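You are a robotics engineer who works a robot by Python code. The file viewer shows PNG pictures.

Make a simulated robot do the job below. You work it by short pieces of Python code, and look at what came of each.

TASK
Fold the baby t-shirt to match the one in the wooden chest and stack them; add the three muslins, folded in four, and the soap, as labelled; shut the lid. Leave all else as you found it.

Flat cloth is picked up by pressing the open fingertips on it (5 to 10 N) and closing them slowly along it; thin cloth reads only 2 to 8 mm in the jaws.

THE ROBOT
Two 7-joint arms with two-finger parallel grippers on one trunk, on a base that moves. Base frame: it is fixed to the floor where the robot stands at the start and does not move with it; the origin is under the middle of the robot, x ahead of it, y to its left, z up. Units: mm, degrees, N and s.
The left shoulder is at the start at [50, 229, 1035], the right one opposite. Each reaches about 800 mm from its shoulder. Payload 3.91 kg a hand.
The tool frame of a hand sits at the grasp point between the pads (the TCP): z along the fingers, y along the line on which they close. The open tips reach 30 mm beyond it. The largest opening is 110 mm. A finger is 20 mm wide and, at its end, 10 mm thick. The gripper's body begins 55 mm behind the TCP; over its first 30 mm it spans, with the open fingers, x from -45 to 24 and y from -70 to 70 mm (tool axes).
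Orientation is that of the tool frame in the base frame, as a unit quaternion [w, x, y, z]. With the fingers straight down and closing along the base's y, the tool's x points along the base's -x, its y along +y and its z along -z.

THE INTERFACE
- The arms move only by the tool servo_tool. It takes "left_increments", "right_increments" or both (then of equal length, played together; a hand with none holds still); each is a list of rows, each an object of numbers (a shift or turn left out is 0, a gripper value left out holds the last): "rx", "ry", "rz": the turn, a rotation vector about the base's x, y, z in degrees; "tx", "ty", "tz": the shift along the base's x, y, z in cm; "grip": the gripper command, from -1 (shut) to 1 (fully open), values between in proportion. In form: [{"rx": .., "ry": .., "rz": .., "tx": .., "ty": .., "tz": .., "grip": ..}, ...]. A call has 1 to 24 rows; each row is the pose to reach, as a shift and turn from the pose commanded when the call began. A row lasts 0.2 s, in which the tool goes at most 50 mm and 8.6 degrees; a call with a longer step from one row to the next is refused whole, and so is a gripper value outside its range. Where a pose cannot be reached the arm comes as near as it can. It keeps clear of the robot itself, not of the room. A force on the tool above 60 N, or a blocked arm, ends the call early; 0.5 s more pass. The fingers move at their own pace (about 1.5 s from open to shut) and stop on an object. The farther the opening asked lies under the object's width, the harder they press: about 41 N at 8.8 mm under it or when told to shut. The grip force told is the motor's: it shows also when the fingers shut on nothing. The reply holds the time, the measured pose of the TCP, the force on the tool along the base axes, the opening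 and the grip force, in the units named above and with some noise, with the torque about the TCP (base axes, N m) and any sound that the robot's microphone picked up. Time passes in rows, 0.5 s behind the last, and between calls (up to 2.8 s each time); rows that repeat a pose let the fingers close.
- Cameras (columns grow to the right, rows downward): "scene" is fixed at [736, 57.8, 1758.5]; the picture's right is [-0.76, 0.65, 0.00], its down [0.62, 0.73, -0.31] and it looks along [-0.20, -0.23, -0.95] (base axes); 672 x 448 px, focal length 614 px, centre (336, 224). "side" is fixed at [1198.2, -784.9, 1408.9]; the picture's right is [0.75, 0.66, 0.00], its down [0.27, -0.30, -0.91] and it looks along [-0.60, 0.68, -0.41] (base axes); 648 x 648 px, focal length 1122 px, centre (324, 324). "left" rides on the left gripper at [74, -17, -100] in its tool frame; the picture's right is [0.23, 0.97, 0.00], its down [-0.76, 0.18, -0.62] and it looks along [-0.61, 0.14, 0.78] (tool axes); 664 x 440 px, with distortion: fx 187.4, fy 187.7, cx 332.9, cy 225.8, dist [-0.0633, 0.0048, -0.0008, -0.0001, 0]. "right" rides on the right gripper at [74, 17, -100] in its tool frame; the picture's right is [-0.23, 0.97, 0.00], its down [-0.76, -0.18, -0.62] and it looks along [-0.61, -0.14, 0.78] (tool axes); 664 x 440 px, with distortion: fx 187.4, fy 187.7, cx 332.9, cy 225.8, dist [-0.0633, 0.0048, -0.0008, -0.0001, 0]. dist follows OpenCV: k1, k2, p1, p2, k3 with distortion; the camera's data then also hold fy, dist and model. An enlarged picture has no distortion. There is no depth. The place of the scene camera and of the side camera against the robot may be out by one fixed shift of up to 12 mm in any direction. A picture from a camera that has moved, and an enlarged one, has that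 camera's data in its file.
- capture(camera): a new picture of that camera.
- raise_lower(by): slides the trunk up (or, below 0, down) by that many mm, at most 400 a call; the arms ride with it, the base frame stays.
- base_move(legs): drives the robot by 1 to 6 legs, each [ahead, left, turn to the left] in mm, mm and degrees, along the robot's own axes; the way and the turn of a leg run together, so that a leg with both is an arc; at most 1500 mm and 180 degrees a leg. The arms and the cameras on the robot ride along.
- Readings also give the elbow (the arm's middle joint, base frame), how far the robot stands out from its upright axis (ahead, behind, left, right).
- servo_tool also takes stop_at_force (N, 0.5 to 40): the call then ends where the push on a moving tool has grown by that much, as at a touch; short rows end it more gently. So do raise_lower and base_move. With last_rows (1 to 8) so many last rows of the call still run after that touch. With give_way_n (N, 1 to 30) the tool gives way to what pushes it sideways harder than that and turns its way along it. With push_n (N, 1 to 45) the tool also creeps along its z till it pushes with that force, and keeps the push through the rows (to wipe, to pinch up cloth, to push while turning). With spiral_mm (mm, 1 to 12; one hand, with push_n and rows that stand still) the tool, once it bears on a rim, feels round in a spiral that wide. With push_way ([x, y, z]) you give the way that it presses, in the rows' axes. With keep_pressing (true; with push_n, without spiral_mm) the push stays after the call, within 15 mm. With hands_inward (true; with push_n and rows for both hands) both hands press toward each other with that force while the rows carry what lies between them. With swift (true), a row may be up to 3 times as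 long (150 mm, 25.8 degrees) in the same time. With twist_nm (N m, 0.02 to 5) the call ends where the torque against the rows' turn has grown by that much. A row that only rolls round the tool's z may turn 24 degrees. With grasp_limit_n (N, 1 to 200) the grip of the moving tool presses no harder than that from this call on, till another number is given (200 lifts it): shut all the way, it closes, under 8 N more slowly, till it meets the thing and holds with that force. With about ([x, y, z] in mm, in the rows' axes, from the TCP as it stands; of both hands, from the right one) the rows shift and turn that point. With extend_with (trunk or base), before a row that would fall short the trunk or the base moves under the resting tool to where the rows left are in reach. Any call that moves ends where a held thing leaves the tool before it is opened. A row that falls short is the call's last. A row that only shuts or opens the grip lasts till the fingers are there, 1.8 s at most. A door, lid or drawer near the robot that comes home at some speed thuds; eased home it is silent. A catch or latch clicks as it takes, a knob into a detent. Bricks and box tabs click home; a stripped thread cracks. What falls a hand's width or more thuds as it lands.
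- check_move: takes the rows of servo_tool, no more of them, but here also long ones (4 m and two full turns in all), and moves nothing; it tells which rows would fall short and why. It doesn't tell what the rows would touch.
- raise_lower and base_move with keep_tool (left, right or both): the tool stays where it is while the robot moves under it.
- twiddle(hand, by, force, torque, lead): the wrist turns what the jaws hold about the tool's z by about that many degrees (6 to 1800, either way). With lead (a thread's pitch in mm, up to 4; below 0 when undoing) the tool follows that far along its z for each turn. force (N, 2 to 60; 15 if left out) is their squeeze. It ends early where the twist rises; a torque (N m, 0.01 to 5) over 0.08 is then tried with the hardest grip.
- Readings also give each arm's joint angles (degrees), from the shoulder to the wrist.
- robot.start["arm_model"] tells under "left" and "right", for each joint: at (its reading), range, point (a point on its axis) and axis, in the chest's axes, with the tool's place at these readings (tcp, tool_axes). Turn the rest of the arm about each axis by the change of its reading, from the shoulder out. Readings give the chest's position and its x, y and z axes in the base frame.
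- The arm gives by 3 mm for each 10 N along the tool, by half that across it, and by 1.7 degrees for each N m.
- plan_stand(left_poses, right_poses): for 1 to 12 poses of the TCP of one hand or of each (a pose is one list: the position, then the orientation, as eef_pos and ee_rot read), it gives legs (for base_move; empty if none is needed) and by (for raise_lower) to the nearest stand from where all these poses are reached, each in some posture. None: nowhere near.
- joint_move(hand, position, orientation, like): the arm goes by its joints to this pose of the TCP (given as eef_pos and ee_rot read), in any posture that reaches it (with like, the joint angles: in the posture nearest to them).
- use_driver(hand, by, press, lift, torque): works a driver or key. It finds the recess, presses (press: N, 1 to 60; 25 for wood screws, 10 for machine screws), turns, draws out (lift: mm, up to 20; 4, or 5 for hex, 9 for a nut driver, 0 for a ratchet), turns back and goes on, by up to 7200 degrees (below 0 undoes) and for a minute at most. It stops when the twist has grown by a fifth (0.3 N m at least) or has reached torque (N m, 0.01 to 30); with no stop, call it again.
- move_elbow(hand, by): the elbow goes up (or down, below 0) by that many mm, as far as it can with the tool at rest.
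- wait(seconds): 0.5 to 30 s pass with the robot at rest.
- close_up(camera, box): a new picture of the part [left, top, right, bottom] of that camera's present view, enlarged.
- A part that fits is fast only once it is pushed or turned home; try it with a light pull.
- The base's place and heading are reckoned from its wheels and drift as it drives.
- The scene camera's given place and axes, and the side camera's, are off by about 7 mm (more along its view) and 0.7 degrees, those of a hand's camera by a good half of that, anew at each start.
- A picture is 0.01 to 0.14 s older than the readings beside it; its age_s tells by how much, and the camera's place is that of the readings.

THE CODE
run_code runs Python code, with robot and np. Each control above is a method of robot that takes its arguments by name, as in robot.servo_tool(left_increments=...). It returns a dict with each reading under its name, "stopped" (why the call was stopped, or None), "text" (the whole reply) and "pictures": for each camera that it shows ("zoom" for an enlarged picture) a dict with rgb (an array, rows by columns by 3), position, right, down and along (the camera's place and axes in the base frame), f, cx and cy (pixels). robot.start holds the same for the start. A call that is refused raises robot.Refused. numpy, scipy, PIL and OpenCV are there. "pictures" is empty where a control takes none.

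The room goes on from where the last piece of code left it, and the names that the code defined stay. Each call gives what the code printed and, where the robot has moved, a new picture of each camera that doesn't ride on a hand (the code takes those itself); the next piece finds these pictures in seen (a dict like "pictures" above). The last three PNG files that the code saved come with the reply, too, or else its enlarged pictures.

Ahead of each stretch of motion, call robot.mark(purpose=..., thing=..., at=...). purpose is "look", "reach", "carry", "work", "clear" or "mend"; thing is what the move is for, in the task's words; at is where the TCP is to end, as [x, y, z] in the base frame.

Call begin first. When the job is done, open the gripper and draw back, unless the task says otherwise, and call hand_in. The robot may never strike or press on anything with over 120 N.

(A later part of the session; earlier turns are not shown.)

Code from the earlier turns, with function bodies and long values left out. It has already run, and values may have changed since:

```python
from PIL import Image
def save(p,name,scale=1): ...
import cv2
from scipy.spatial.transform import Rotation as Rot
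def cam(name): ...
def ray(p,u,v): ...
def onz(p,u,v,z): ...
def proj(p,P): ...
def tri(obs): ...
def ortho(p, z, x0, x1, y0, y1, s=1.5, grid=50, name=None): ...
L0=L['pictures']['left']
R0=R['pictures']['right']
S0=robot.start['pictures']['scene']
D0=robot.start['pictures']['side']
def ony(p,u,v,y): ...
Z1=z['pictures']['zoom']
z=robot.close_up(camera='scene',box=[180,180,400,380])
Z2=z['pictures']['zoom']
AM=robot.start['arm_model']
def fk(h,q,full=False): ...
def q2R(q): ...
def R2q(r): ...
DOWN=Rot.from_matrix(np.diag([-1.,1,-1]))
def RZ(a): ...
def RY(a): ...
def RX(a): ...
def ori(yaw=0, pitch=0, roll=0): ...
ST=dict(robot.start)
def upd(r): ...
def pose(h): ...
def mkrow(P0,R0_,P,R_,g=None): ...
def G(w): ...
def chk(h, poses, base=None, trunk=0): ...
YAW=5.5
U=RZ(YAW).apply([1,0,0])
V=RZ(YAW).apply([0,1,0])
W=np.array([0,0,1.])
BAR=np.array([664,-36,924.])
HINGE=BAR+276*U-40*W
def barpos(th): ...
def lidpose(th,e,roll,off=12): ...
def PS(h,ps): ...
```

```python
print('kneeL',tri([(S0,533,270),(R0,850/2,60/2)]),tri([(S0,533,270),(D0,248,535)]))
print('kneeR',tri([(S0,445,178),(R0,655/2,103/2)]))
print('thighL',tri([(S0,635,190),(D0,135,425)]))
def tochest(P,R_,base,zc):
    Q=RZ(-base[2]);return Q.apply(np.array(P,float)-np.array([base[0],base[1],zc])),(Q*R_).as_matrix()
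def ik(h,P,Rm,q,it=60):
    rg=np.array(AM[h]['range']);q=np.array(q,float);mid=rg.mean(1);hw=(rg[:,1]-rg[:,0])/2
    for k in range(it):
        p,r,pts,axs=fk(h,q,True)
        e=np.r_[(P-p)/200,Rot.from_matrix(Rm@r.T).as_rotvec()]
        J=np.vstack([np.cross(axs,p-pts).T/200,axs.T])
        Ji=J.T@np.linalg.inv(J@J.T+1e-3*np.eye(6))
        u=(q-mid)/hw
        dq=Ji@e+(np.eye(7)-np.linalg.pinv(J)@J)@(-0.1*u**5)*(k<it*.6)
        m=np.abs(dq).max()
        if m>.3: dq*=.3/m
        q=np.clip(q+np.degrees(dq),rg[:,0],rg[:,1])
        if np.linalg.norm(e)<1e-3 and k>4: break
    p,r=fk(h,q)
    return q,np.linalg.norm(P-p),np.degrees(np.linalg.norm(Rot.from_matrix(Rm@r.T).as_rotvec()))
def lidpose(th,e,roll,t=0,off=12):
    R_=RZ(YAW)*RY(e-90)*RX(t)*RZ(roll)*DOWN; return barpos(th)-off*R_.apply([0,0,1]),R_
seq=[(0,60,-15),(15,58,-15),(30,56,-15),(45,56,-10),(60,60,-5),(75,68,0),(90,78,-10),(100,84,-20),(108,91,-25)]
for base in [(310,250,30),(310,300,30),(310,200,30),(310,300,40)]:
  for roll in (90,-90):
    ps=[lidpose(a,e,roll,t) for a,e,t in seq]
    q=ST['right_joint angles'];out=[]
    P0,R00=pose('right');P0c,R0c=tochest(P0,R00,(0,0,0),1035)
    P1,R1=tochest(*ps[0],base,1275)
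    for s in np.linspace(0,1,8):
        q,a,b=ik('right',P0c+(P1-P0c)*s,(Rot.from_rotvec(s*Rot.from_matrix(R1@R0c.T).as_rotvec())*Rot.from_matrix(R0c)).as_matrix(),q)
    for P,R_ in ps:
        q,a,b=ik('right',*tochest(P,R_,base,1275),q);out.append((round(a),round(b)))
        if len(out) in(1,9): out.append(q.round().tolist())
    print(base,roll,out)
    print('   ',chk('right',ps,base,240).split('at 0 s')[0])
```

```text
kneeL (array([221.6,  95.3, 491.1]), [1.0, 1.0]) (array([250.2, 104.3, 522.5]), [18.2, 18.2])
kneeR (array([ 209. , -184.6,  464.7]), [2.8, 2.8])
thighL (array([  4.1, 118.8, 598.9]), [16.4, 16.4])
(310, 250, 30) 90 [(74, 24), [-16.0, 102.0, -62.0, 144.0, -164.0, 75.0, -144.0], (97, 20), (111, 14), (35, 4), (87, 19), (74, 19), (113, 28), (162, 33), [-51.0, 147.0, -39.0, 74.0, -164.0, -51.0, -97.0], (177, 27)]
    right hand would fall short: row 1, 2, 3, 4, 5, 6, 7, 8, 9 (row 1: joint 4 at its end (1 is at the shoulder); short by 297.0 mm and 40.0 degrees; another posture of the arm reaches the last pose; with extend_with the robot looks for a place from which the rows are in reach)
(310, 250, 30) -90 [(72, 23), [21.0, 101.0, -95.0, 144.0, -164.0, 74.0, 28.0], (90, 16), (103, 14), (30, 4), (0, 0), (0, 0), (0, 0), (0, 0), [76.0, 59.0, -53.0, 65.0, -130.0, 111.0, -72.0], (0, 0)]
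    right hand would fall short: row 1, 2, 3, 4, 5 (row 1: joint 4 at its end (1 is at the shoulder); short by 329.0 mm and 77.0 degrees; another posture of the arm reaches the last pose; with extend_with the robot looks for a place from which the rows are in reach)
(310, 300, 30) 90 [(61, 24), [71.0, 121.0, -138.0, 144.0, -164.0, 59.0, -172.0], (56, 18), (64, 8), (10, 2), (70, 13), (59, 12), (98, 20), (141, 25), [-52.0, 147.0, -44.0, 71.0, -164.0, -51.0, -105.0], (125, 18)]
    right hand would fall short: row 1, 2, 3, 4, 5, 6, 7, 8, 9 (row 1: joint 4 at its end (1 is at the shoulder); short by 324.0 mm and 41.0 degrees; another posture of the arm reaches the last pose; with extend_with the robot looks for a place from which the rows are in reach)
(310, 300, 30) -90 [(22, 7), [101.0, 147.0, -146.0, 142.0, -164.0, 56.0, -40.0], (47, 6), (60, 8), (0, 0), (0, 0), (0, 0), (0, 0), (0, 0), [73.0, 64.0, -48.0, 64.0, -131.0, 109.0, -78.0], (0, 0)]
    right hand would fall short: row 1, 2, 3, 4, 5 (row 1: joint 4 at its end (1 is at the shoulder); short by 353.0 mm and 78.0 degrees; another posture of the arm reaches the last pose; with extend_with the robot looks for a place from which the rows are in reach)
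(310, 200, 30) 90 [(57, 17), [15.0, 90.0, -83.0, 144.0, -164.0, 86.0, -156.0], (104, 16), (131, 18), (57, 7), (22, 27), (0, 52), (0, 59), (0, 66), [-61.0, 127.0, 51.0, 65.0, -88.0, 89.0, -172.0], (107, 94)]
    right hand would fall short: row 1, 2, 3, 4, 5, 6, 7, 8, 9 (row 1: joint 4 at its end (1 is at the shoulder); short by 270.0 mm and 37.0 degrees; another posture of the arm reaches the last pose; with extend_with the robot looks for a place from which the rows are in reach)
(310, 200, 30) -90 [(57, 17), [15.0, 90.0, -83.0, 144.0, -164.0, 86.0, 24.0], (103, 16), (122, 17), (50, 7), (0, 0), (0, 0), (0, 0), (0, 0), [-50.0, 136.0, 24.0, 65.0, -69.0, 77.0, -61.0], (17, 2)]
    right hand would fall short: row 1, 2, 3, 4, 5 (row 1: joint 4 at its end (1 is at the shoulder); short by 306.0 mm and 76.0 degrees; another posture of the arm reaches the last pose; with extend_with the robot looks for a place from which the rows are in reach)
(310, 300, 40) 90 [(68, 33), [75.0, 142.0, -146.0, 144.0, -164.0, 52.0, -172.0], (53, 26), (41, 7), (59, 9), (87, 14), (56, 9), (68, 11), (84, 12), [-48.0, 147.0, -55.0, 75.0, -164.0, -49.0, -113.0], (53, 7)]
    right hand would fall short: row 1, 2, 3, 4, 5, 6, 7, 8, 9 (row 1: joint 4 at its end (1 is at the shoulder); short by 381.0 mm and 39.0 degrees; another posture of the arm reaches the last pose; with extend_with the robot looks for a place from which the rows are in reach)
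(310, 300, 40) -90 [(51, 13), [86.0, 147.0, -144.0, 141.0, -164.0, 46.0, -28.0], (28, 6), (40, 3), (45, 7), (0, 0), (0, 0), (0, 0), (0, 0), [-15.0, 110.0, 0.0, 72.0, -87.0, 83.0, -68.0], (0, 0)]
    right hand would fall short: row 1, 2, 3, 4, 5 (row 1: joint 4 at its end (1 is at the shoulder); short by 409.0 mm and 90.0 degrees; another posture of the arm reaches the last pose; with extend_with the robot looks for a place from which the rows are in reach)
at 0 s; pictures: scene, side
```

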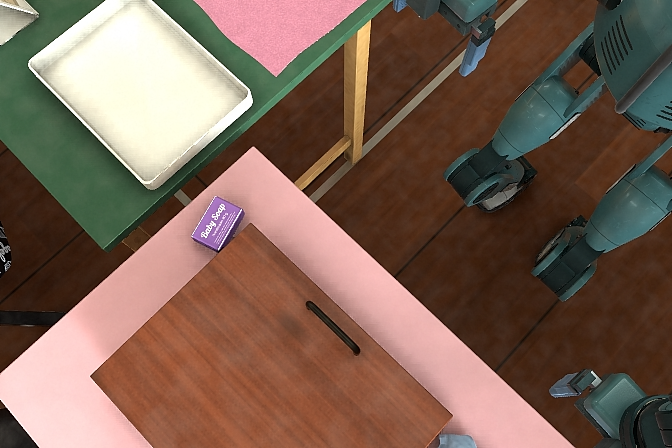

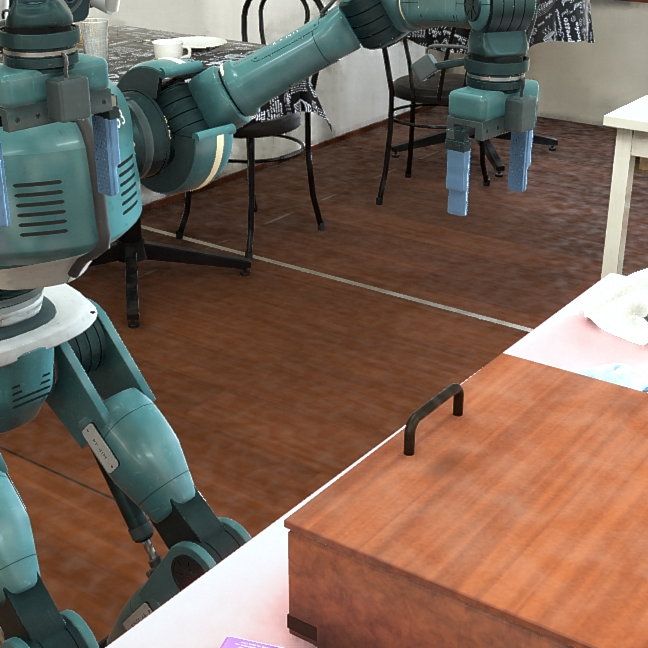

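```python
def sim(h,ps,base,zc,q0=None,from_now=True):
    q=ST[h+'_joint angles'] if q0 is None else q0
    rg=np.array(AM[h]['range'])
    P0c,R0c=fk(h,q);P1,R1=tochest(*ps[0],base,zc)
    for s in np.linspace(0,1,6)[1:]:
        q,a,b=ik(h,P0c+(P1-P0c)*s,(Rot.from_rotvec(s*Rot.from_matrix(R1@R0c.T).as_rotvec())*Rot.from_matrix(R0c)).as_matrix(),q,25)
    out=[]
    for P,R_ in ps:
        q,a,b=ik(h,*tochest(P,R_,base,zc),q,30)
        out.append((a+3*b,np.minimum(q-rg[:,0],rg[:,1]-q).min(),q))
    return out
res=[]
for base in [(300,120,5),(300,190,5),(300,120,15),(300,190,15),(300,60,15),(300,60,25)]:
  for tr in (120,240):
   for roll in (90,-90):
    for t0 in (0,25):
      seq=[(0,75,t0),(15,70,t0),(30,66,t0),(45,64,t0*.7),(60,64,t0*.5),(75,68,0),(90,76,0),(100,83,0)]
      o=sim('right',[lidpose(a,e,roll,t) for a,e,t in seq],base,1035+tr)
      res.append((sum(x[0]>3 for x in o),-min(x[1] for x in o[:-1]),base,tr,roll,t0,[round(x[0]) for x in o],o[0][2].round().tolist(),o[-2][2].round().tolist()))
res.sort(key=lambda r:r[:2])
for r in res[:12]: print(r)
```

```text
(np.int64(0), np.float64(-8.759955125545957), (300, 190, 15), 240, -90, 25, [0, 0, 0, 0, 0, 0, 0, 0], [79.0, 96.0, -121.0, 129.0, -108.0, 30.0, -50.0], [96.0, 47.0, -84.0, 68.0, -97.0, 89.0, -60.0])
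(np.int64(0), np.float64(-4.746324225427202), (300, 120, 15), 240, -90, 25, [0, 0, 0, 0, 0, 0, 0, 0], [73.0, 83.0, -115.0, 133.0, -129.0, 34.0, -21.0], [98.0, 39.0, -89.0, 66.0, -95.0, 87.0, -54.0])
(np.int64(0), np.float64(-0.952265476457228), (300, 120, 15), 240, -90, 0, [0, 0, 0, 0, 0, 0, 0, 0], [78.0, 66.0, -117.0, 137.0, -139.0, 69.0, 4.0], [100.0, 39.0, -92.0, 66.0, -93.0, 86.0, -54.0])
(np.int64(0), np.float64(-0.17982461555078544), (300, 190, 15), 240, -90, 0, [0, 0, 0, 0, 0, 0, 0, 0], [77.0, 83.0, -117.0, 138.0, -139.0, 62.0, -11.0], [98.0, 47.0, -88.0, 68.0, -95.0, 87.0, -60.0])
(np.int64(1), np.float64(-14.424563001312208), (300, 190, 5), 240, -90, 25, [0, 0, 0, 0, 0, 0, 0, 28], [77.0, 80.0, -114.0, 124.0, -105.0, 33.0, -50.0], [98.0, 28.0, -90.0, 52.0, -92.0, 85.0, -67.0])
(np.int64(1), np.float64(-11.522425770012234), (300, 120, 5), 240, -90, 25, [0, 0, 0, 0, 0, 0, 0, 35], [75.0, 68.0, -112.0, 127.0, -121.0, 37.0, -26.0], [99.0, 19.0, -92.0, 48.0, -91.0, 84.0, -62.0])
(np.int64(1), np.float64(-10.069222671453133), (300, 190, 5), 120, -90, 25, [0, 0, 0, 0, 0, 0, 0, 51], [97.0, 89.0, -110.0, 134.0, -89.0, 53.0, -53.0], [111.0, 19.0, -94.0, 34.0, -85.0, 95.0, -76.0])
(np.int64(1), np.float64(-8.688377591871642), (300, 120, 5), 240, -90, 0, [0, 0, 0, 0, 0, 0, 0, 35], [82.0, 52.0, -117.0, 130.0, -133.0, 68.0, 0.0], [100.0, 19.0, -94.0, 48.0, -89.0, 83.0, -62.0])
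(np.int64(1), np.float64(-7.148500503173352), (300, 190, 5), 240, -90, 0, [0, 0, 0, 0, 0, 0, 0, 28], [80.0, 68.0, -115.0, 131.0, -133.0, 63.0, -14.0], [99.0, 28.0, -91.0, 52.0, -91.0, 84.0, -67.0])
(np.int64(1), np.float64(-7.0012301298614545), (300, 120, 5), 120, -90, 25, [0, 0, 0, 0, 0, 0, 0, 58], [97.0, 75.0, -111.0, 137.0, -99.0, 50.0, -31.0], [111.0, 9.0, -95.0, 27.0, -83.0, 94.0, -73.0])
(np.int64(1), np.float64(-5.320035423706543), (300, 120, 5), 120, -90, 0, [0, 0, 0, 0, 0, 0, 0, 59], [105.0, 55.0, -115.0, 139.0, -109.0, 73.0, -4.0], [111.0, 9.0, -97.0, 27.0, -82.0, 94.0, -73.0])
(np.int64(1), np.float64(-4.892201048463505), (300, 60, 15), 240, -90, 0, [0, 0, 0, 0, 0, 0, 0, 5], [82.0, 50.0, -119.0, 133.0, -135.0, 72.0, 15.0], [101.0, 30.0, -96.0, 61.0, -90.0, 84.0, -50.0])
at 0 s; pictures: none, as the robot has not moved
```

```python
def TX(r): return r['text'].split('; pictures')[0]
for base in [(300,150,15),(310,150,18),(310,170,20)]:
  for t0 in (15,25):
    seq=[(0,75,t0),(15,70,t0),(30,66,t0),(45,64,t0*.7),(60,64,t0*.5),(75,68,0),(90,76,0),(100,83,0),(105,87,0),(110,92,0)]
    ps=[lidpose(a,e,-90,t) for a,e,t in seq]
    pre=lidpose(0,75,-90,t0,off=110)
    print(base,t0,chk('right',[([720,-90,1200],ori(10,5,-45)),pre]+ps,base,240).split('at 0 s')[0])
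```

```text
(300, 150, 15) 15 right hand would fall short: row 2, 11, 12 (row 2: joint 4 at its end (1 is at the shoulder); short by 50.0 mm and 14.0 degrees; no clear posture reaches the last pose from here; it does with the base 200.0 mm ahead and 0.0 to the left; with extend_with the robot looks for a place from which the rows are in reach)
(300, 150, 15) 25 right hand would fall short: row 11, 12 (row 11: the arm is stretched; short by 16.0 mm and 2.0 degrees; no clear posture reaches the last pose from here; it does with the base 200.0 mm ahead and 0.0 to the left; with extend_with the robot looks for a place from which the rows are in reach)
(310, 150, 18) 15 right hand would fall short: row 2, 3, 4, 5, 12 (row 2: joint 4 at its end (1 is at the shoulder); short by 86.0 mm and 23.0 degrees; no clear posture reaches the last pose from here; it does with the base 100.0 mm ahead and 0.0 to the left; it does with the tool turned by [-7.0, -29.0, 0.0] degrees about the base axes; with extend_with the robot looks for a place from which the rows are in reach)
(310, 150, 18) 25 right hand would fall short: row 12 (row 12: the arm is stretched; short by 26.0 mm and 5.0 degrees; no clear posture reaches the last pose from here; it does with the base 100.0 mm ahead and 0.0 to the left; it does with the tool turned by [-7.0, -29.0, 0.0] degrees about the base axes; with extend_with the robot looks for a place from which the rows are in reach)
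(310, 170, 20) 15 right hand would fall short: row 2, 3, 4, 5, 12 (row 2: joint 4 at its end (1 is at the shoulder); short by 84.0 mm and 22.0 degrees; no clear posture reaches the last pose from here; it does with the base 100.0 mm ahead and 0.0 to the left; it does with the tool turned by [-8.0, -29.0, 0.0] degrees about the base axes; with extend_with the robot looks for a place from which the rows are in reach)
(310, 170, 20) 25 right hand would fall short: row 12 (row 12: the arm is stretched; short by 21.0 mm and 4.0 degrees; no clear posture reaches the last pose from here; it does with the base 100.0 mm ahead and 0.0 to the left; it does with the tool turned by [-8.0, -29.0, 0.0] degrees about the base axes; with extend_with the robot looks for a place from which the rows are in reach)
at 0 s; pictures: scene, side
```

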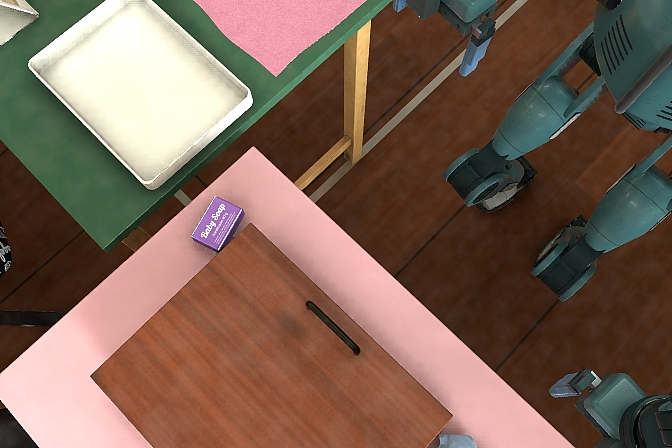

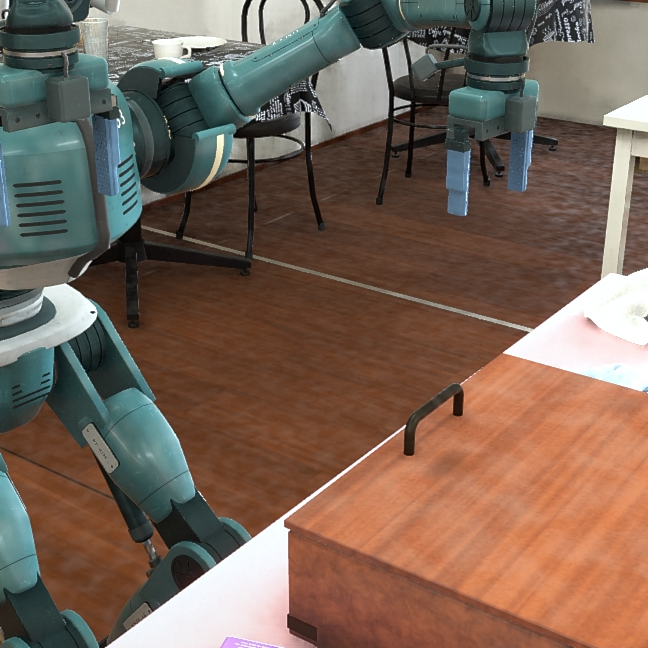

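```python
from scipy.interpolate import PchipInterpolator
def brief(r,hs=('left','right')):
    upd(r)
    s='t=%.1f stopped=%s base=%s chestz=%.0f'%(r['clock'],r['stopped'],ST['robot x, y, heading'],ST['chest position'][2])
    for h in hs: s+='\n  %s pos=%s w=%s gf=%s F=%s q=%s'%(h,ST[h+'_eef_pos'],ST[h+'_width'],ST[h+'_gripper_force'],ST[h+'_wrist_force'],np.round(ST[h+'_joint angles']).astype(int).tolist())
    known=('clock','left_','right_','trunk travel','robot x','stands out','chest ')
    ex=[l for l in r['text'].split('\n') if not l.startswith(known)]
    if ex: s+='\n  '+' | '.join(ex)
    print(s);return r
def drive(x,y,h,**kw):
    bx,by,bh=ST['robot x, y, heading'];dh=h-bh
    d=RZ(-bh-dh/2).apply([x-bx,y-by,0])/np.sinc(np.radians(dh/2)/np.pi)
    return brief(robot.base_move(legs=[[float(d[0]),float(d[1]),float(dh)]],**kw))
def mark(p,t,at): robot.mark(purpose=p,thing=t,at=[float(round(x)) for x in at])
mark('reach','lid handle of the wooden chest',BAR)
brief(robot.raise_lower(by=240))
drive(310,170,19)
L1=cam('left');R1=cam('right')
ortho(L1,785,400,1150,-100,850,s=1.2,grid=100,name='a.png')
ortho(R1,785,400,1150,-400,850,s=1.0,grid=100,name='b.png');
```

```text
t=3.6 stopped=None base=[-2.1, 2.0, -0.1] chestz=1274
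  left pos=[531.1, 260.8, 1291.4] w=110.0 gf=0.1 F=[-0.1, 0.1, -0.4] q=[128, 35, -118, 70, 120, -97, 29]
  right pos=[363.2, -201.4, 1354.6] w=110.0 gf=0.1 F=[0.0, 0.0, 0.0] q=[152, 42, -119, 102, -45, 99, -128]
t=6.2 stopped=None base=[307.2, 162.6, 18.6] chestz=1274
  left pos=[726.4, 579.7, 1291.4] w=110.0 gf=0.0 F=[-0.4, 0.4, 0.0] q=[129, 35, -118, 70, 120, -97, 29]
  right pos=[713.2, 88.4, 1354.9] w=110.0 gf=0.2 F=[0.1, 0.2, -0.1] q=[152, 42, -119, 102, -45, 99, -128]
at 6 s; pictures: scene, side, a.png, b.png
```

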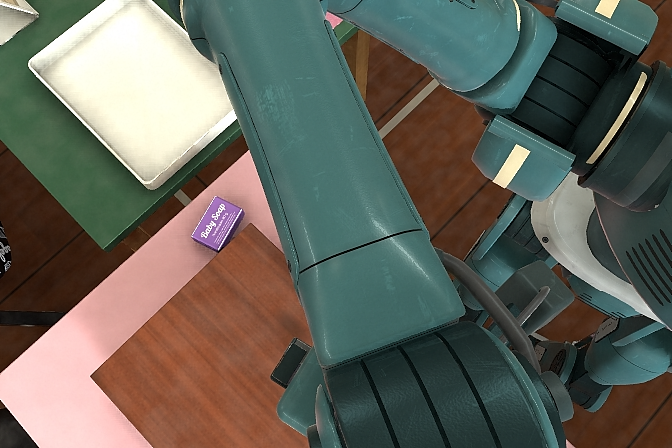

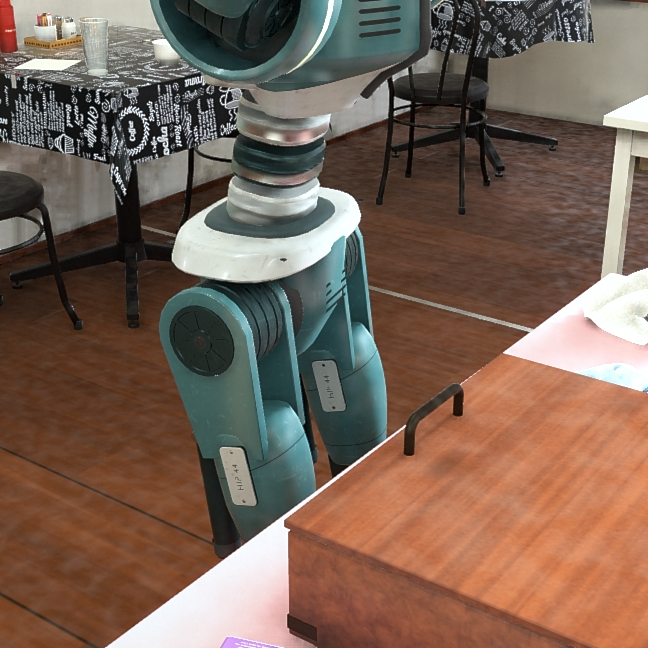

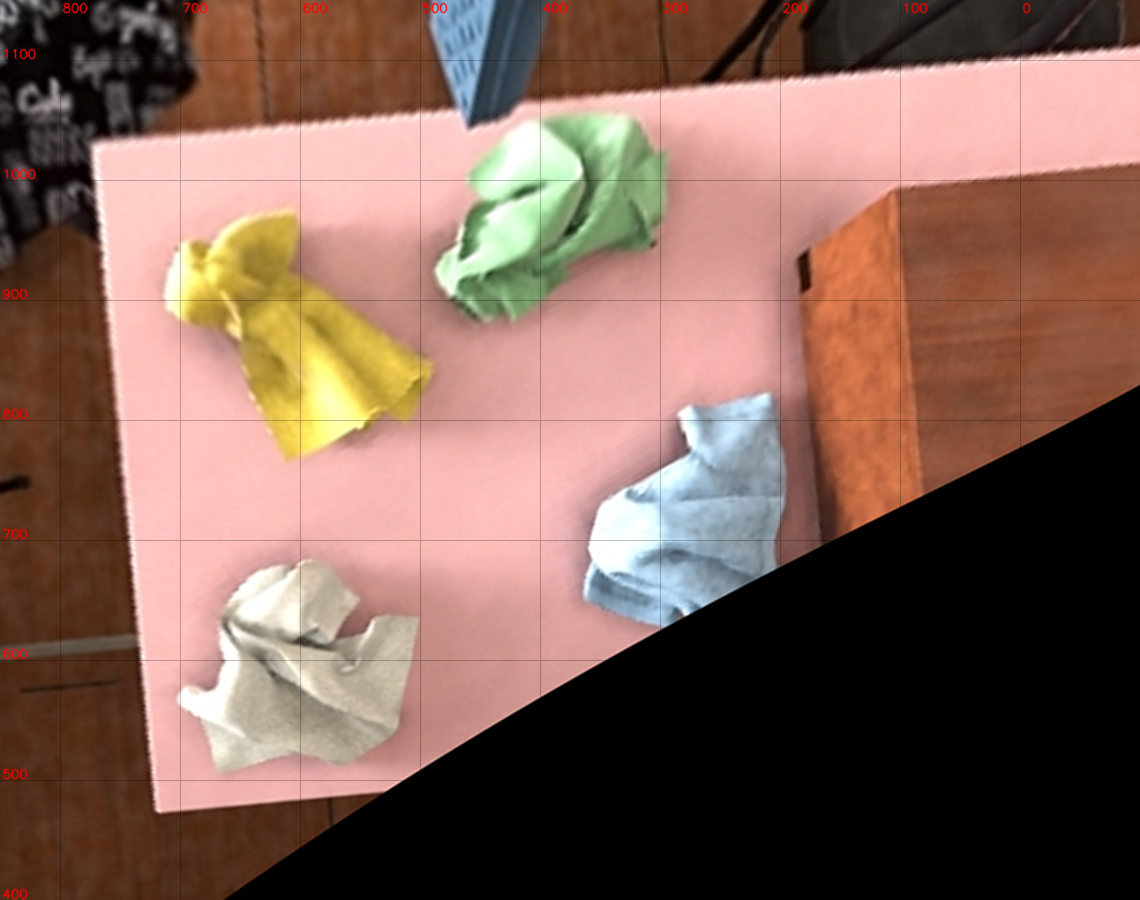

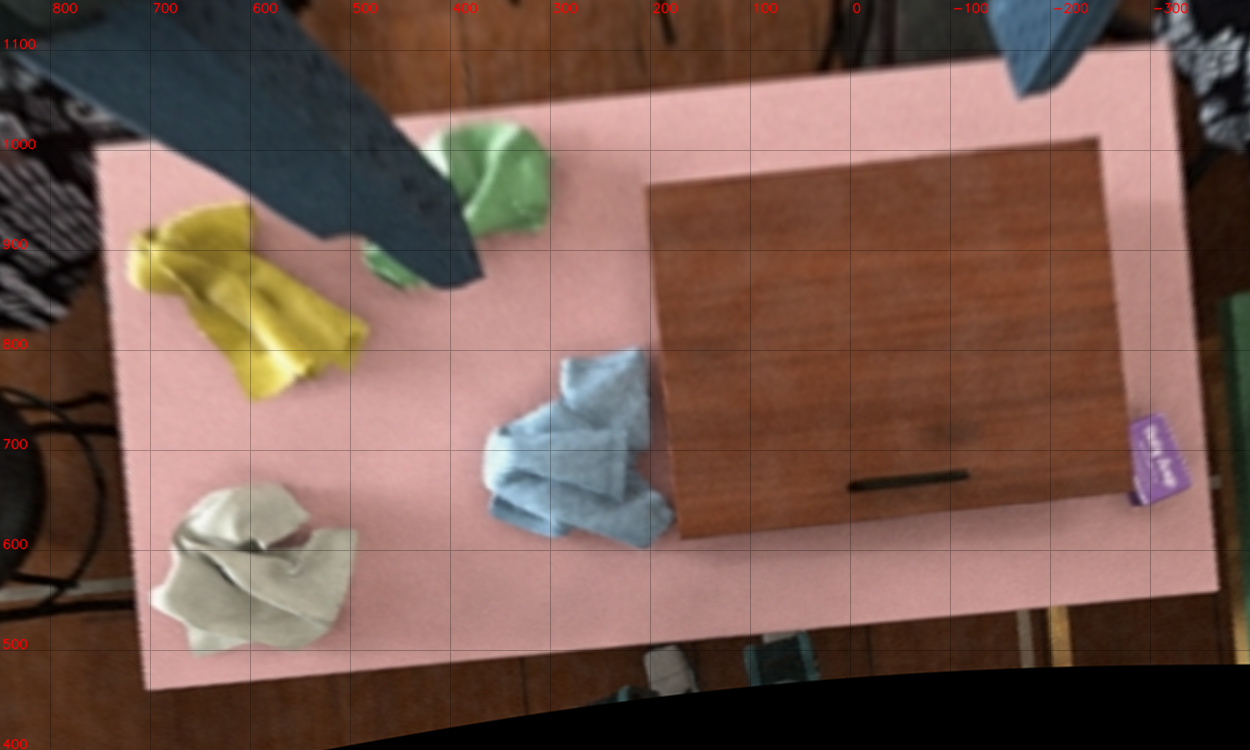

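```python
from scipy.spatial.transform import Slerp
def plan(wps,step=40,rstep=7.5,ease=True,n=None,start=None):
    # wps: dict hand-> list of (P,R,width or None); all lists of equal length. returns per-hand row poses
    tr={}
    for h,l in wps.items():
        P0,R0_=pose(h) if start is None else start[h]
        Ps=[P0];Rs=[R0_];Ws=[None]
        for w in l:
            Ps.append(Ps[-1] if w[0] is None else np.array(w[0],float));Rs.append(Rs[-1] if w[1] is None else w[1]);Ws.append(w[2] if len(w)>2 else None)
        tr[h]=(np.array(Ps),Rot.concatenate(Rs),Ws)
    m=len(next(iter(tr.values()))[0])
    dt=[max(max(np.linalg.norm(t[0][i+1]-t[0][i])/step,np.degrees((t[1][i+1]*t[1][i].inv()).magnitude())/rstep) for t in tr.values()) for i in range(m-1)]
    T=np.r_[0,np.cumsum(np.maximum(dt,.3))]
    N=n or max(1,int(np.ceil(T[-1]+(1 if ease else 0))))
    while True:
        w=np.ones(N)
        if ease and N>2: w[0]=.55;w[-1]=.45
        ts=np.minimum(np.cumsum(w)/w.sum()*T[-1],T[-1]);out={};ok=True
        for h,(Ps,Rs,Ws) in tr.items():
            P=PchipInterpolator(T,Ps)(ts);Rr=Slerp(T,Rs)(ts);rows=[];pp,pr=Ps[0],Rs[0];g=None
            for k,t in enumerate(ts):
                i=min(max(int(np.searchsorted(T,t-1e-9)),1),m-1)
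                gs=[x for x in Ws[:i+1] if x is not None];g=gs[-1] if gs else None
                if np.linalg.norm(P[k]-pp)>max(49,step*1.2 if step>50 else 0) or np.degrees((Rr[k]*pr.inv()).magnitude())>max(8.4,rstep*1.1 if rstep>8.6 else 0): ok=False
                pp,pr=P[k],Rr[k];rows.append((P[k],Rr[k],g))
            out[h]=rows
        if ok: return out
        N+=1
def torows(out,ref,a=0,b=None):
    return {h+'_increments':[mkrow(*ref[h],P,R_,None if g is None else G(g)) for P,R_,g in rows[a:b]] for h,rows in out.items()}
def test(out):
    ref={h:pose(h) for h in out};N=len(next(iter(out.values())))
    idx=np.unique(np.linspace(0,N-1,min(N,24)).round().astype(int))
    t=robot.check_move(**torows({h:[r[i] for i in idx] for h,r in out.items()},ref))['text'].split('\nat ')[0]
    return t
def play(out,check=True,quiet=False,**kw):
    if check:
        t=test(out)
        if 'fall short' in t and 'no row' not in t.lower(): raise RuntimeError(t)
    ref={h:pose(h) for h in out};N=len(next(iter(out.values())))
    nch=int(np.ceil(N/24));sz=int(np.ceil(N/nch))
    for a in range(0,N,sz):
        r=upd(robot.servo_tool(**torows(out,ref,a,a+sz),**kw))
        if r['stopped']: break
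        ref={h:rows[min(a+sz,N)-1][:2] for h,rows in out.items()}
    if not quiet: brief(r,list(out))
    return r
def go(left=None,right=None,step=40,rstep=7.5,ease=True,n=None,hold=0,check=True,**kw):
    w={}
    if left is not None: w['left']=left
    if right is not None: w['right']=right
    out=plan(w,step,rstep,ease,n)
    for h in out: out[h]+= [out[h][-1]]*hold
    return play(out,check,**kw)
def grip(left=None,right=None,n=1,**kw):
    a={}
    if left is not None: a['left_increments']=[dict(grip=G(left))]*n
    if right is not None: a['right_increments']=[dict(grip=G(right))]*n
    return brief(robot.servo_tool(**a,**kw),[k.split('_')[0] for k in a])
print(onz(R1,*proj(R1,[674,-60,785]),924))
pre=lidpose(0,75,-90,25,off=85)
o=plan({'right':[([735,-10,1180],RZ(0)*RX(20)*ori(10,5,-40),42),(pre[0],pre[1],42)]})
print(len(o['right']),test(o))
```

```text
[666.27552043 -30.42087093 924.        ]
15 every row is in reach
at 6 s; pictures: scene, side
```

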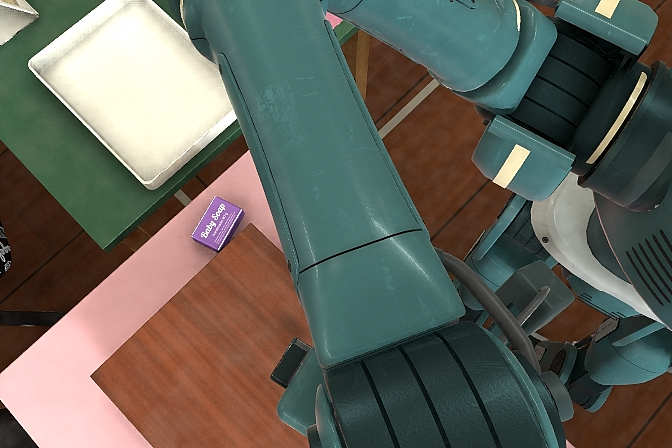

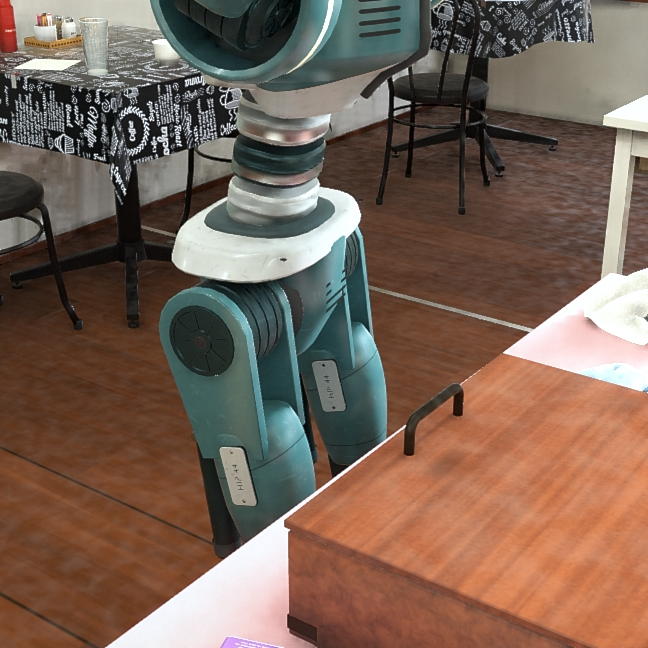

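```python
mark('reach','lid handle of the wooden chest',BAR)
play(o)
R2=cam('right');save(R2,'a.png',2)
def draw(p,pts,name,scale=2,box=None):
    im=np.asarray(p['rgb']).astype('uint8');im=cv2.resize(im,None,fx=scale,fy=scale,interpolation=cv2.INTER_CUBIC)
    for P in pts:
        u,v=(proj(p,P)+.5)*scale-.5
        if abs(u)<1e4 and abs(v)<1e4: cv2.drawMarker(im,(int(round(u)),int(round(v))),(255,0,0),cv2.MARKER_CROSS,9,1)
    Image.fromarray(im).save(name)
def tips(h):
    P,R_=pose(h);w=ST[h+'_width']/2
    return [P+R_.apply([sx*10,sy*(w+d),30]) for sx in(1,-1) for sy in(1,-1) for d in (0,10)]
draw(R2,tips('right')+[BAR,BAR+45*V,BAR-45*V],'a.png')
```

```text
t=9.7 stopped=None base=[307.5, 162.8, 18.6] chestz=1274
  right pos=[647.2, -73.8, 998.3] w=41.6 gf=0.0 F=[0.4, 1.4, 1.1] q=[104, 121, -128, 140, -100, 54, -63]
  right joints allow a turn about the tool's z of: [240.0, -110.0]
at 10 s; pictures: scene, side, a.png
```

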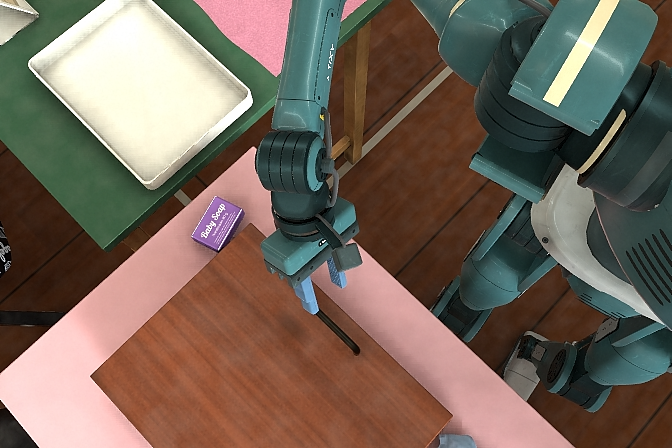

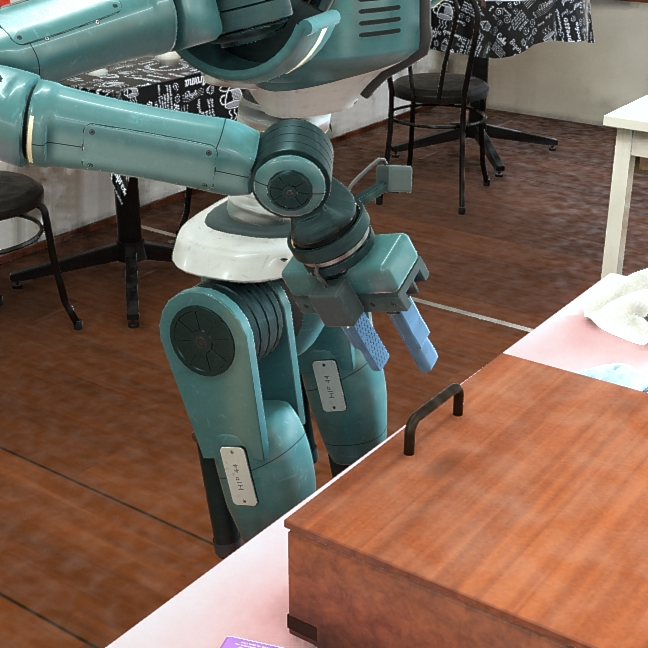

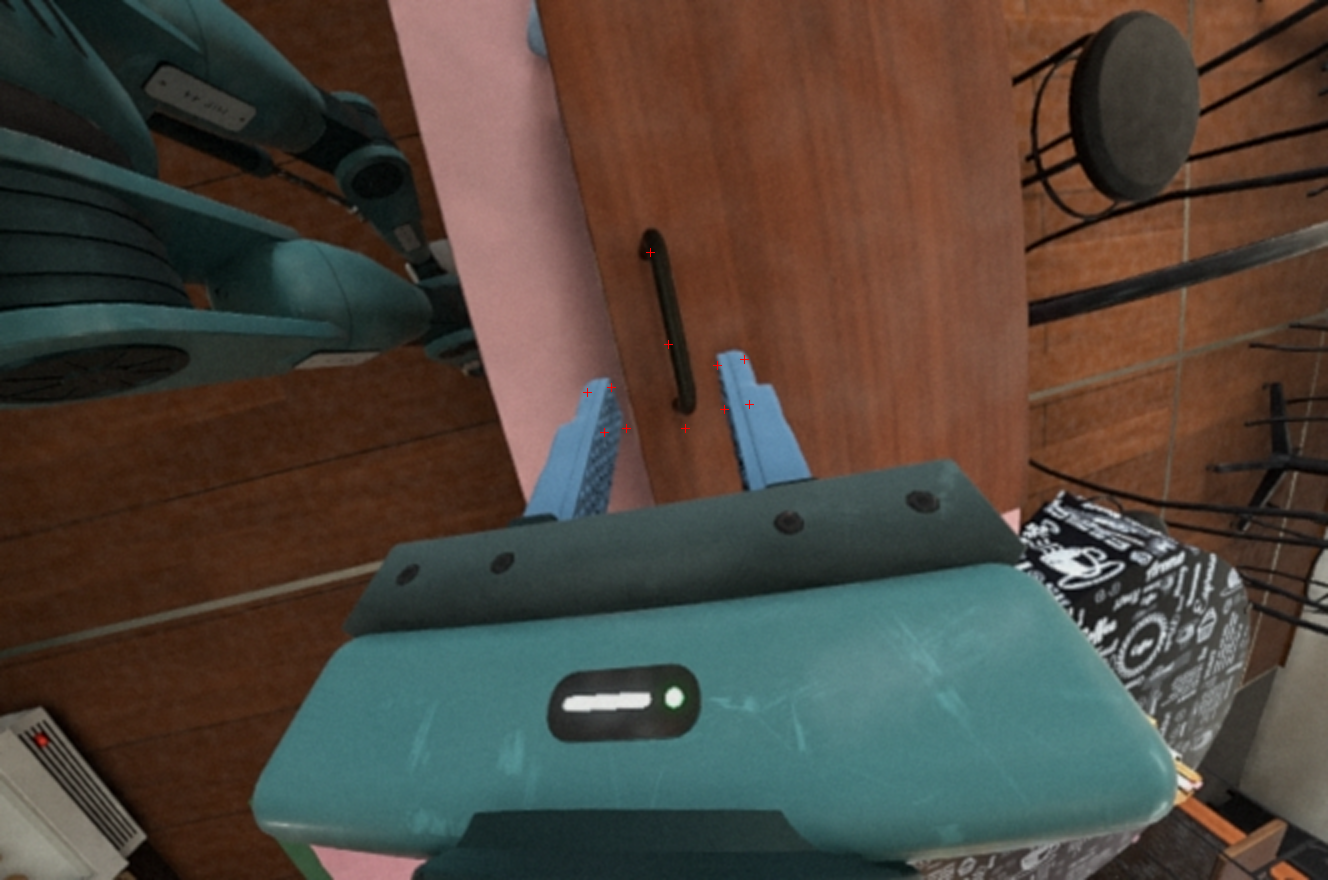

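```python
def zoom(c,box): return robot.close_up(camera=c,box=[int(b) for b in box])['pictures']['zoom']
Z3=zoom('side',[340,320,480,460]);draw(Z3,tips('right')+[BAR,BAR+45*V,BAR-45*V],'a.png',1.5)
Z4=zoom('scene',[260,260,410,360]);draw(Z4,tips('right')+[BAR,BAR+45*V,BAR-45*V],'b.png',1.5)
Z5=zoom('right',[270,150,410,243]);draw(Z5,tips('right'),'c.png',1.5)
```

```text
at 10 s; pictures: a.png, b.png, c.png
```

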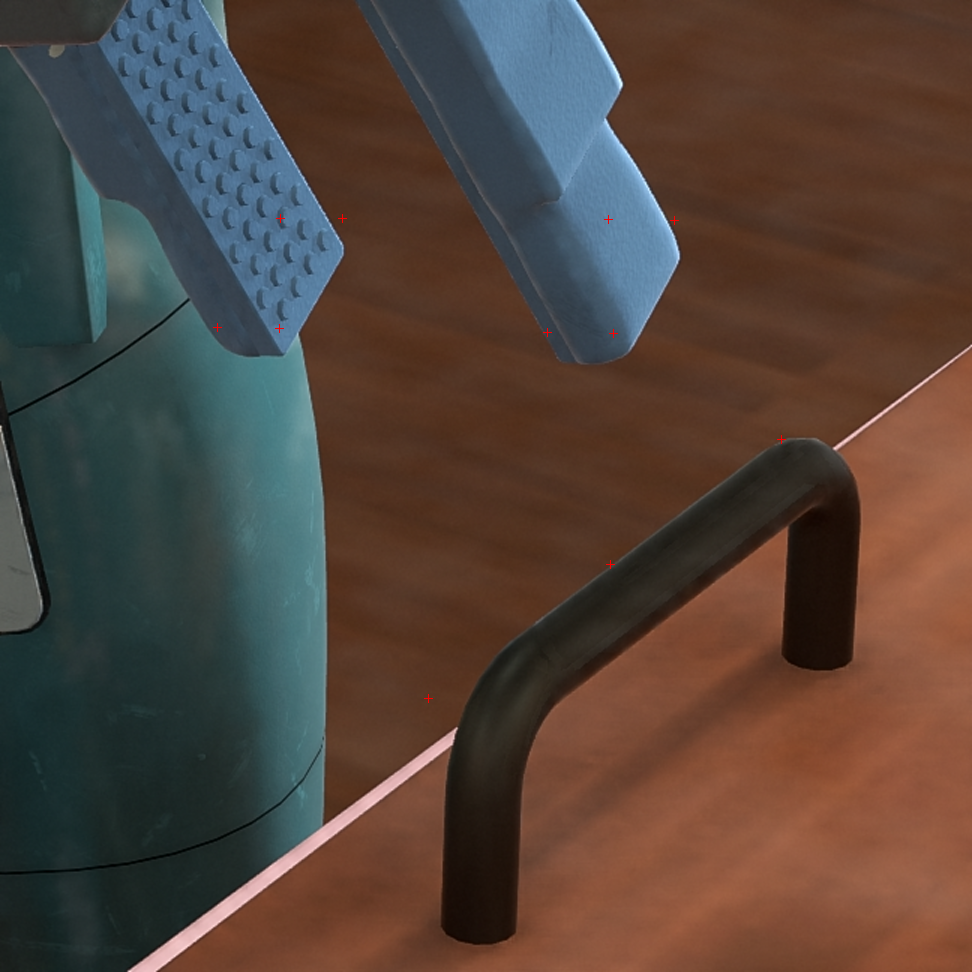

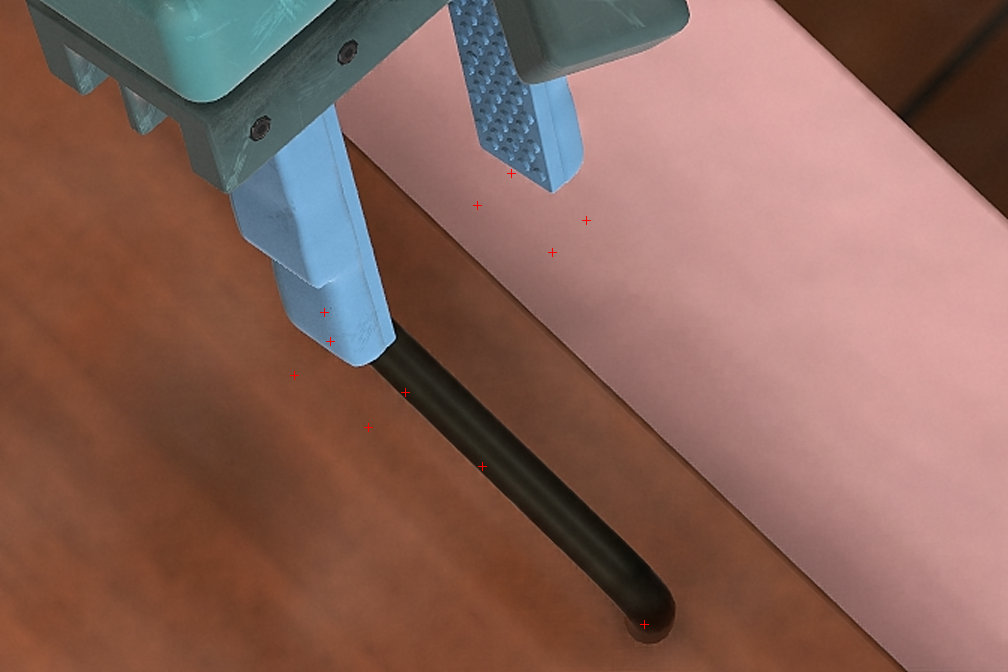

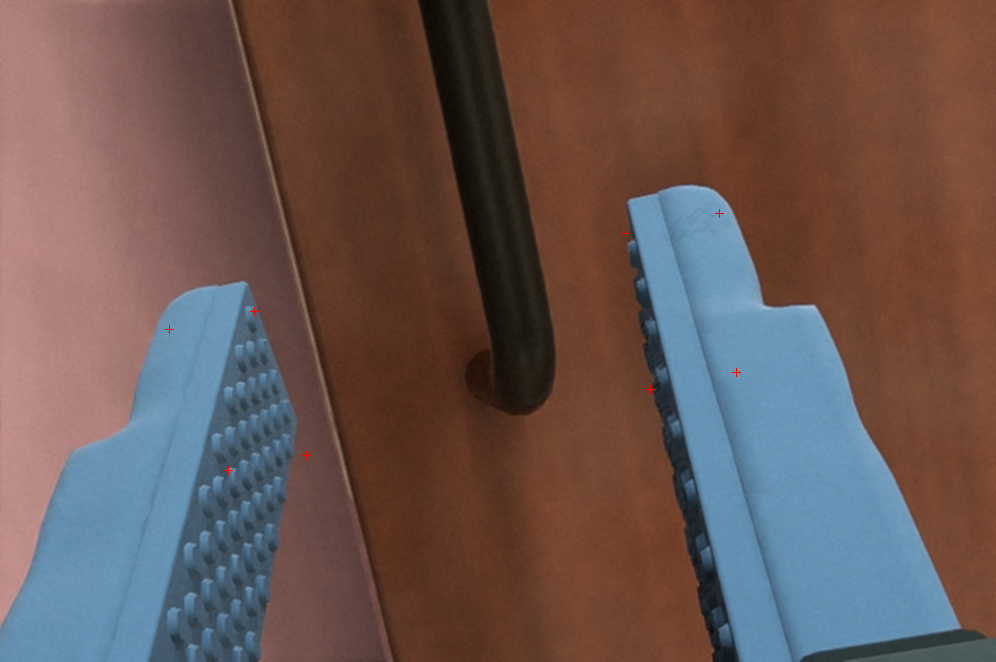

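```python
def fixcam(p,pairs):
    # rotate the camera so that known points fall on the seen pixels; returns correction
    a=np.array([(np.array(P)-p['position'])/np.linalg.norm(np.array(P)-p['position']) for P,_ in pairs]);b=np.array([ray(p,*uv)[1] for _,uv in pairs])
    return Rot.from_rotvec(np.cross(b,a).mean(0))
def rotcam(p,Q):
    q=dict(p)
    for k in('right','down','along'): q[k]=Q.apply(p[k])
    return q
T=tips('right')
near=lambda p,uv,s: min(T,key=lambda P:np.linalg.norm(proj(p,P)*s-uv))
QD=fixcam(Z3,[(near(Z3,(342,218),1.5),(344/1.5,248/1.5)),(near(Z3,(279,328),1.5),(283/1.5,356/1.5))])
QS=fixcam(Z4,[(near(Z4,(552,252),1.5),(552/1.5,192/1.5)),(near(Z4,(477,205),1.5),(481/1.5,147/1.5))])
print(QD.as_rotvec(degrees=True),QS.as_rotvec(degrees=True))
Z1c,Z2c,S0c,D0c=rotcam(Z1,QD),rotcam(Z2,QS),rotcam(S0,QS),rotcam(D0,QD)
print('post R foot',tri([(Z1c,157,505),(Z2c,379,287)]))
a=tri([(Z1c,185,305),(Z2c,383,280)]);b=tri([(Z1c,410,150),(Z2c,484,378)]);print(a,b)
print('lid corners',tri([(S0c,251,223),(D0c,285,522)]),tri([(S0c,452,415),(D0c,504,353)]))
for z in (895,900): print([onz(S0c,u,v,z).round() for u,v in [(251,223),(452,415),(91,376)]])
print('table corner',[onz(S0c,253,147,z).round() for z in (785,795)],tri([(S0c,253,147),(R0,588/2,426/2)]))
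```

```text
[0.16157676 0.14063822 0.02325347] [ 0.59378822 -0.54706229  0.00585564]
post R foot (array([673.7, -74.3, 893.5]), [1.1, 1.1])
(array([672.9, -69.8, 929.6]), [0.3, 0.3]) (array([662.4,  12.7, 922.8]), [1.6, 1.6])
lid corners (array([ 660.5, -226.5,  891.2]), [1.0, 1.0]) (array([620. , 161.8, 893.7]), [0.4, 0.4])
[array([ 660., -226.,  895.]), array([621., 162., 895.]), array([ 962., -195.,  895.])]
[array([ 660., -224.,  900.]), array([621., 161., 900.]), array([ 961., -194.,  900.])]
table corner [array([ 563., -368.,  785.]), array([ 565., -364.,  795.])] (array([ 561.7, -367.7,  776.4]), [3.7, 3.7])
at 10 s; pictures: none, as the robot has not moved
```

```python
YAW=5.8;U=RZ(YAW).apply([1,0,0]);V=RZ(YAW).apply([0,1,0])
BAR=np.array([667,-29,926.]);HINGE=BAR+276*U-40*W
p=lidpose(0,75,-90,25,off=13);p1=lidpose(0,75,-90,25,off=45)
go(right=[(p1[0],p1[1],34),(p[0],p[1],34)],step=25)
grip(right=0,grasp_limit_n=14)
print(robot.wait(seconds=.5)['right_wrist_force'])
mark('work','lid of the wooden chest',barpos(100))
E=lambda th: float(PchipInterpolator([0,15,30,45,60,75,90,100,110],[75,70,66,64,64,68,76,83,92])(th))
TT=lambda th: float(np.interp(th,[0,30,75,110],[25,25,0,0]))
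LP=lambda th,off=13: lidpose(th,E(th),-90,TT(th),off)
go(right=[LP(t) for t in (5,10,15)],step=15,hold=2)
R3=cam('right');save(R3,'a.png',1.5)
```

```text
t=10.8 stopped=None base=[307.5, 162.8, 18.6] chestz=1274
  right pos=[664.7, -34.9, 937.5] w=33.6 gf=0.1 F=[0.3, 1.4, 1.1] q=[93, 98, -135, 133, -119, 32, -39]
  right joints allow a turn about the tool's z of: [210.0, -130.0]
t=12.9 stopped=None base=[307.5, 162.8, 18.6] chestz=1274
  right pos=[663.2, -35.0, 937.2] w=9.7 gf=23.0 F=[-2.5, 1.3, 1.2] q=[93, 98, -135, 134, -118, 33, -39]
  right joints allow a turn about the tool's z of: [210.0, -130.0]
[-2.6, 1.2, 1.1]
t=15.1 stopped=None base=[307.5, 162.8, 18.6] chestz=1275
  right pos=[681.0, -32.9, 1007.1] w=9.7 gf=22.7 F=[-7.1, 0.0, 1.3] q=[87, 105, -115, 140, -109, 41, -45]
  right joints allow a turn about the tool's z of: [220.0, -130.0]
at 15 s; pictures: scene, side, a.png
```

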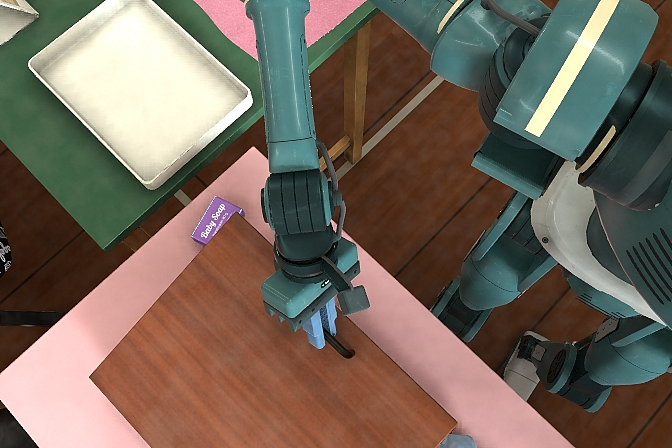

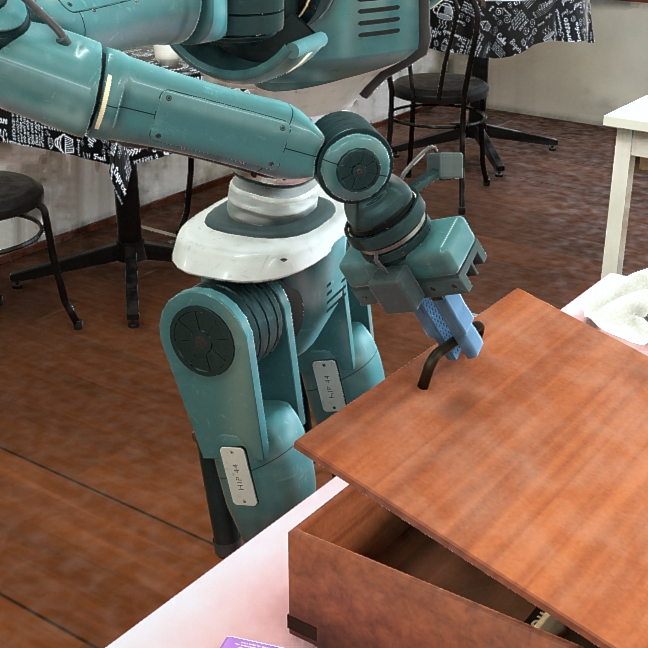

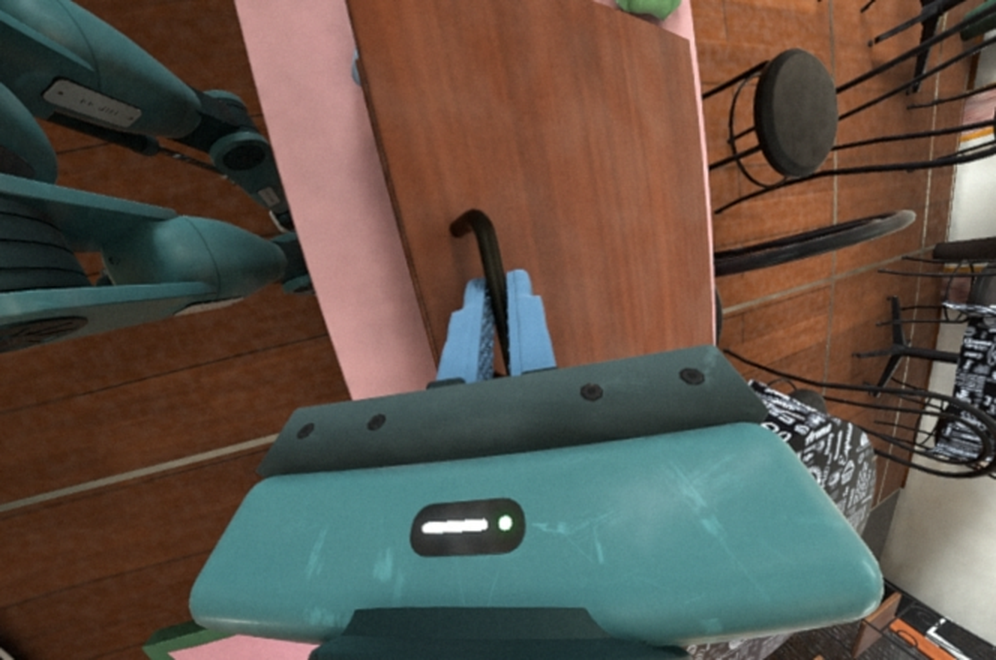

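```python
Sx=rotcam(seen['scene'],QS);Dx=rotcam(seen['side'],QD)
print(tri([(Sx,233,213),(Dx,295,446)]))
BAR=np.array([665,-29,926.]);HINGE=BAR+278*U-35*W
go(right=[LP(t) for t in (20,30,40,50,55)],step=25,hold=2)
R4=cam('right');save(R4,'a.png',1.5)
```

```text
(array([ 676.2, -228.6,  969.1]), [0.1, 0.1])
t=17.4 stopped=None base=[307.5, 162.9, 18.6] chestz=1274
  right pos=[810.9, -15.2, 1149.9] w=9.7 gf=22.2 F=[-0.2, 6.3, -3.4] q=[102, 84, -94, 126, -99, 71, -36]
  right joints allow a turn about the tool's z of: [200.0, -130.0]
at 17 s; pictures: scene, side, a.png
```

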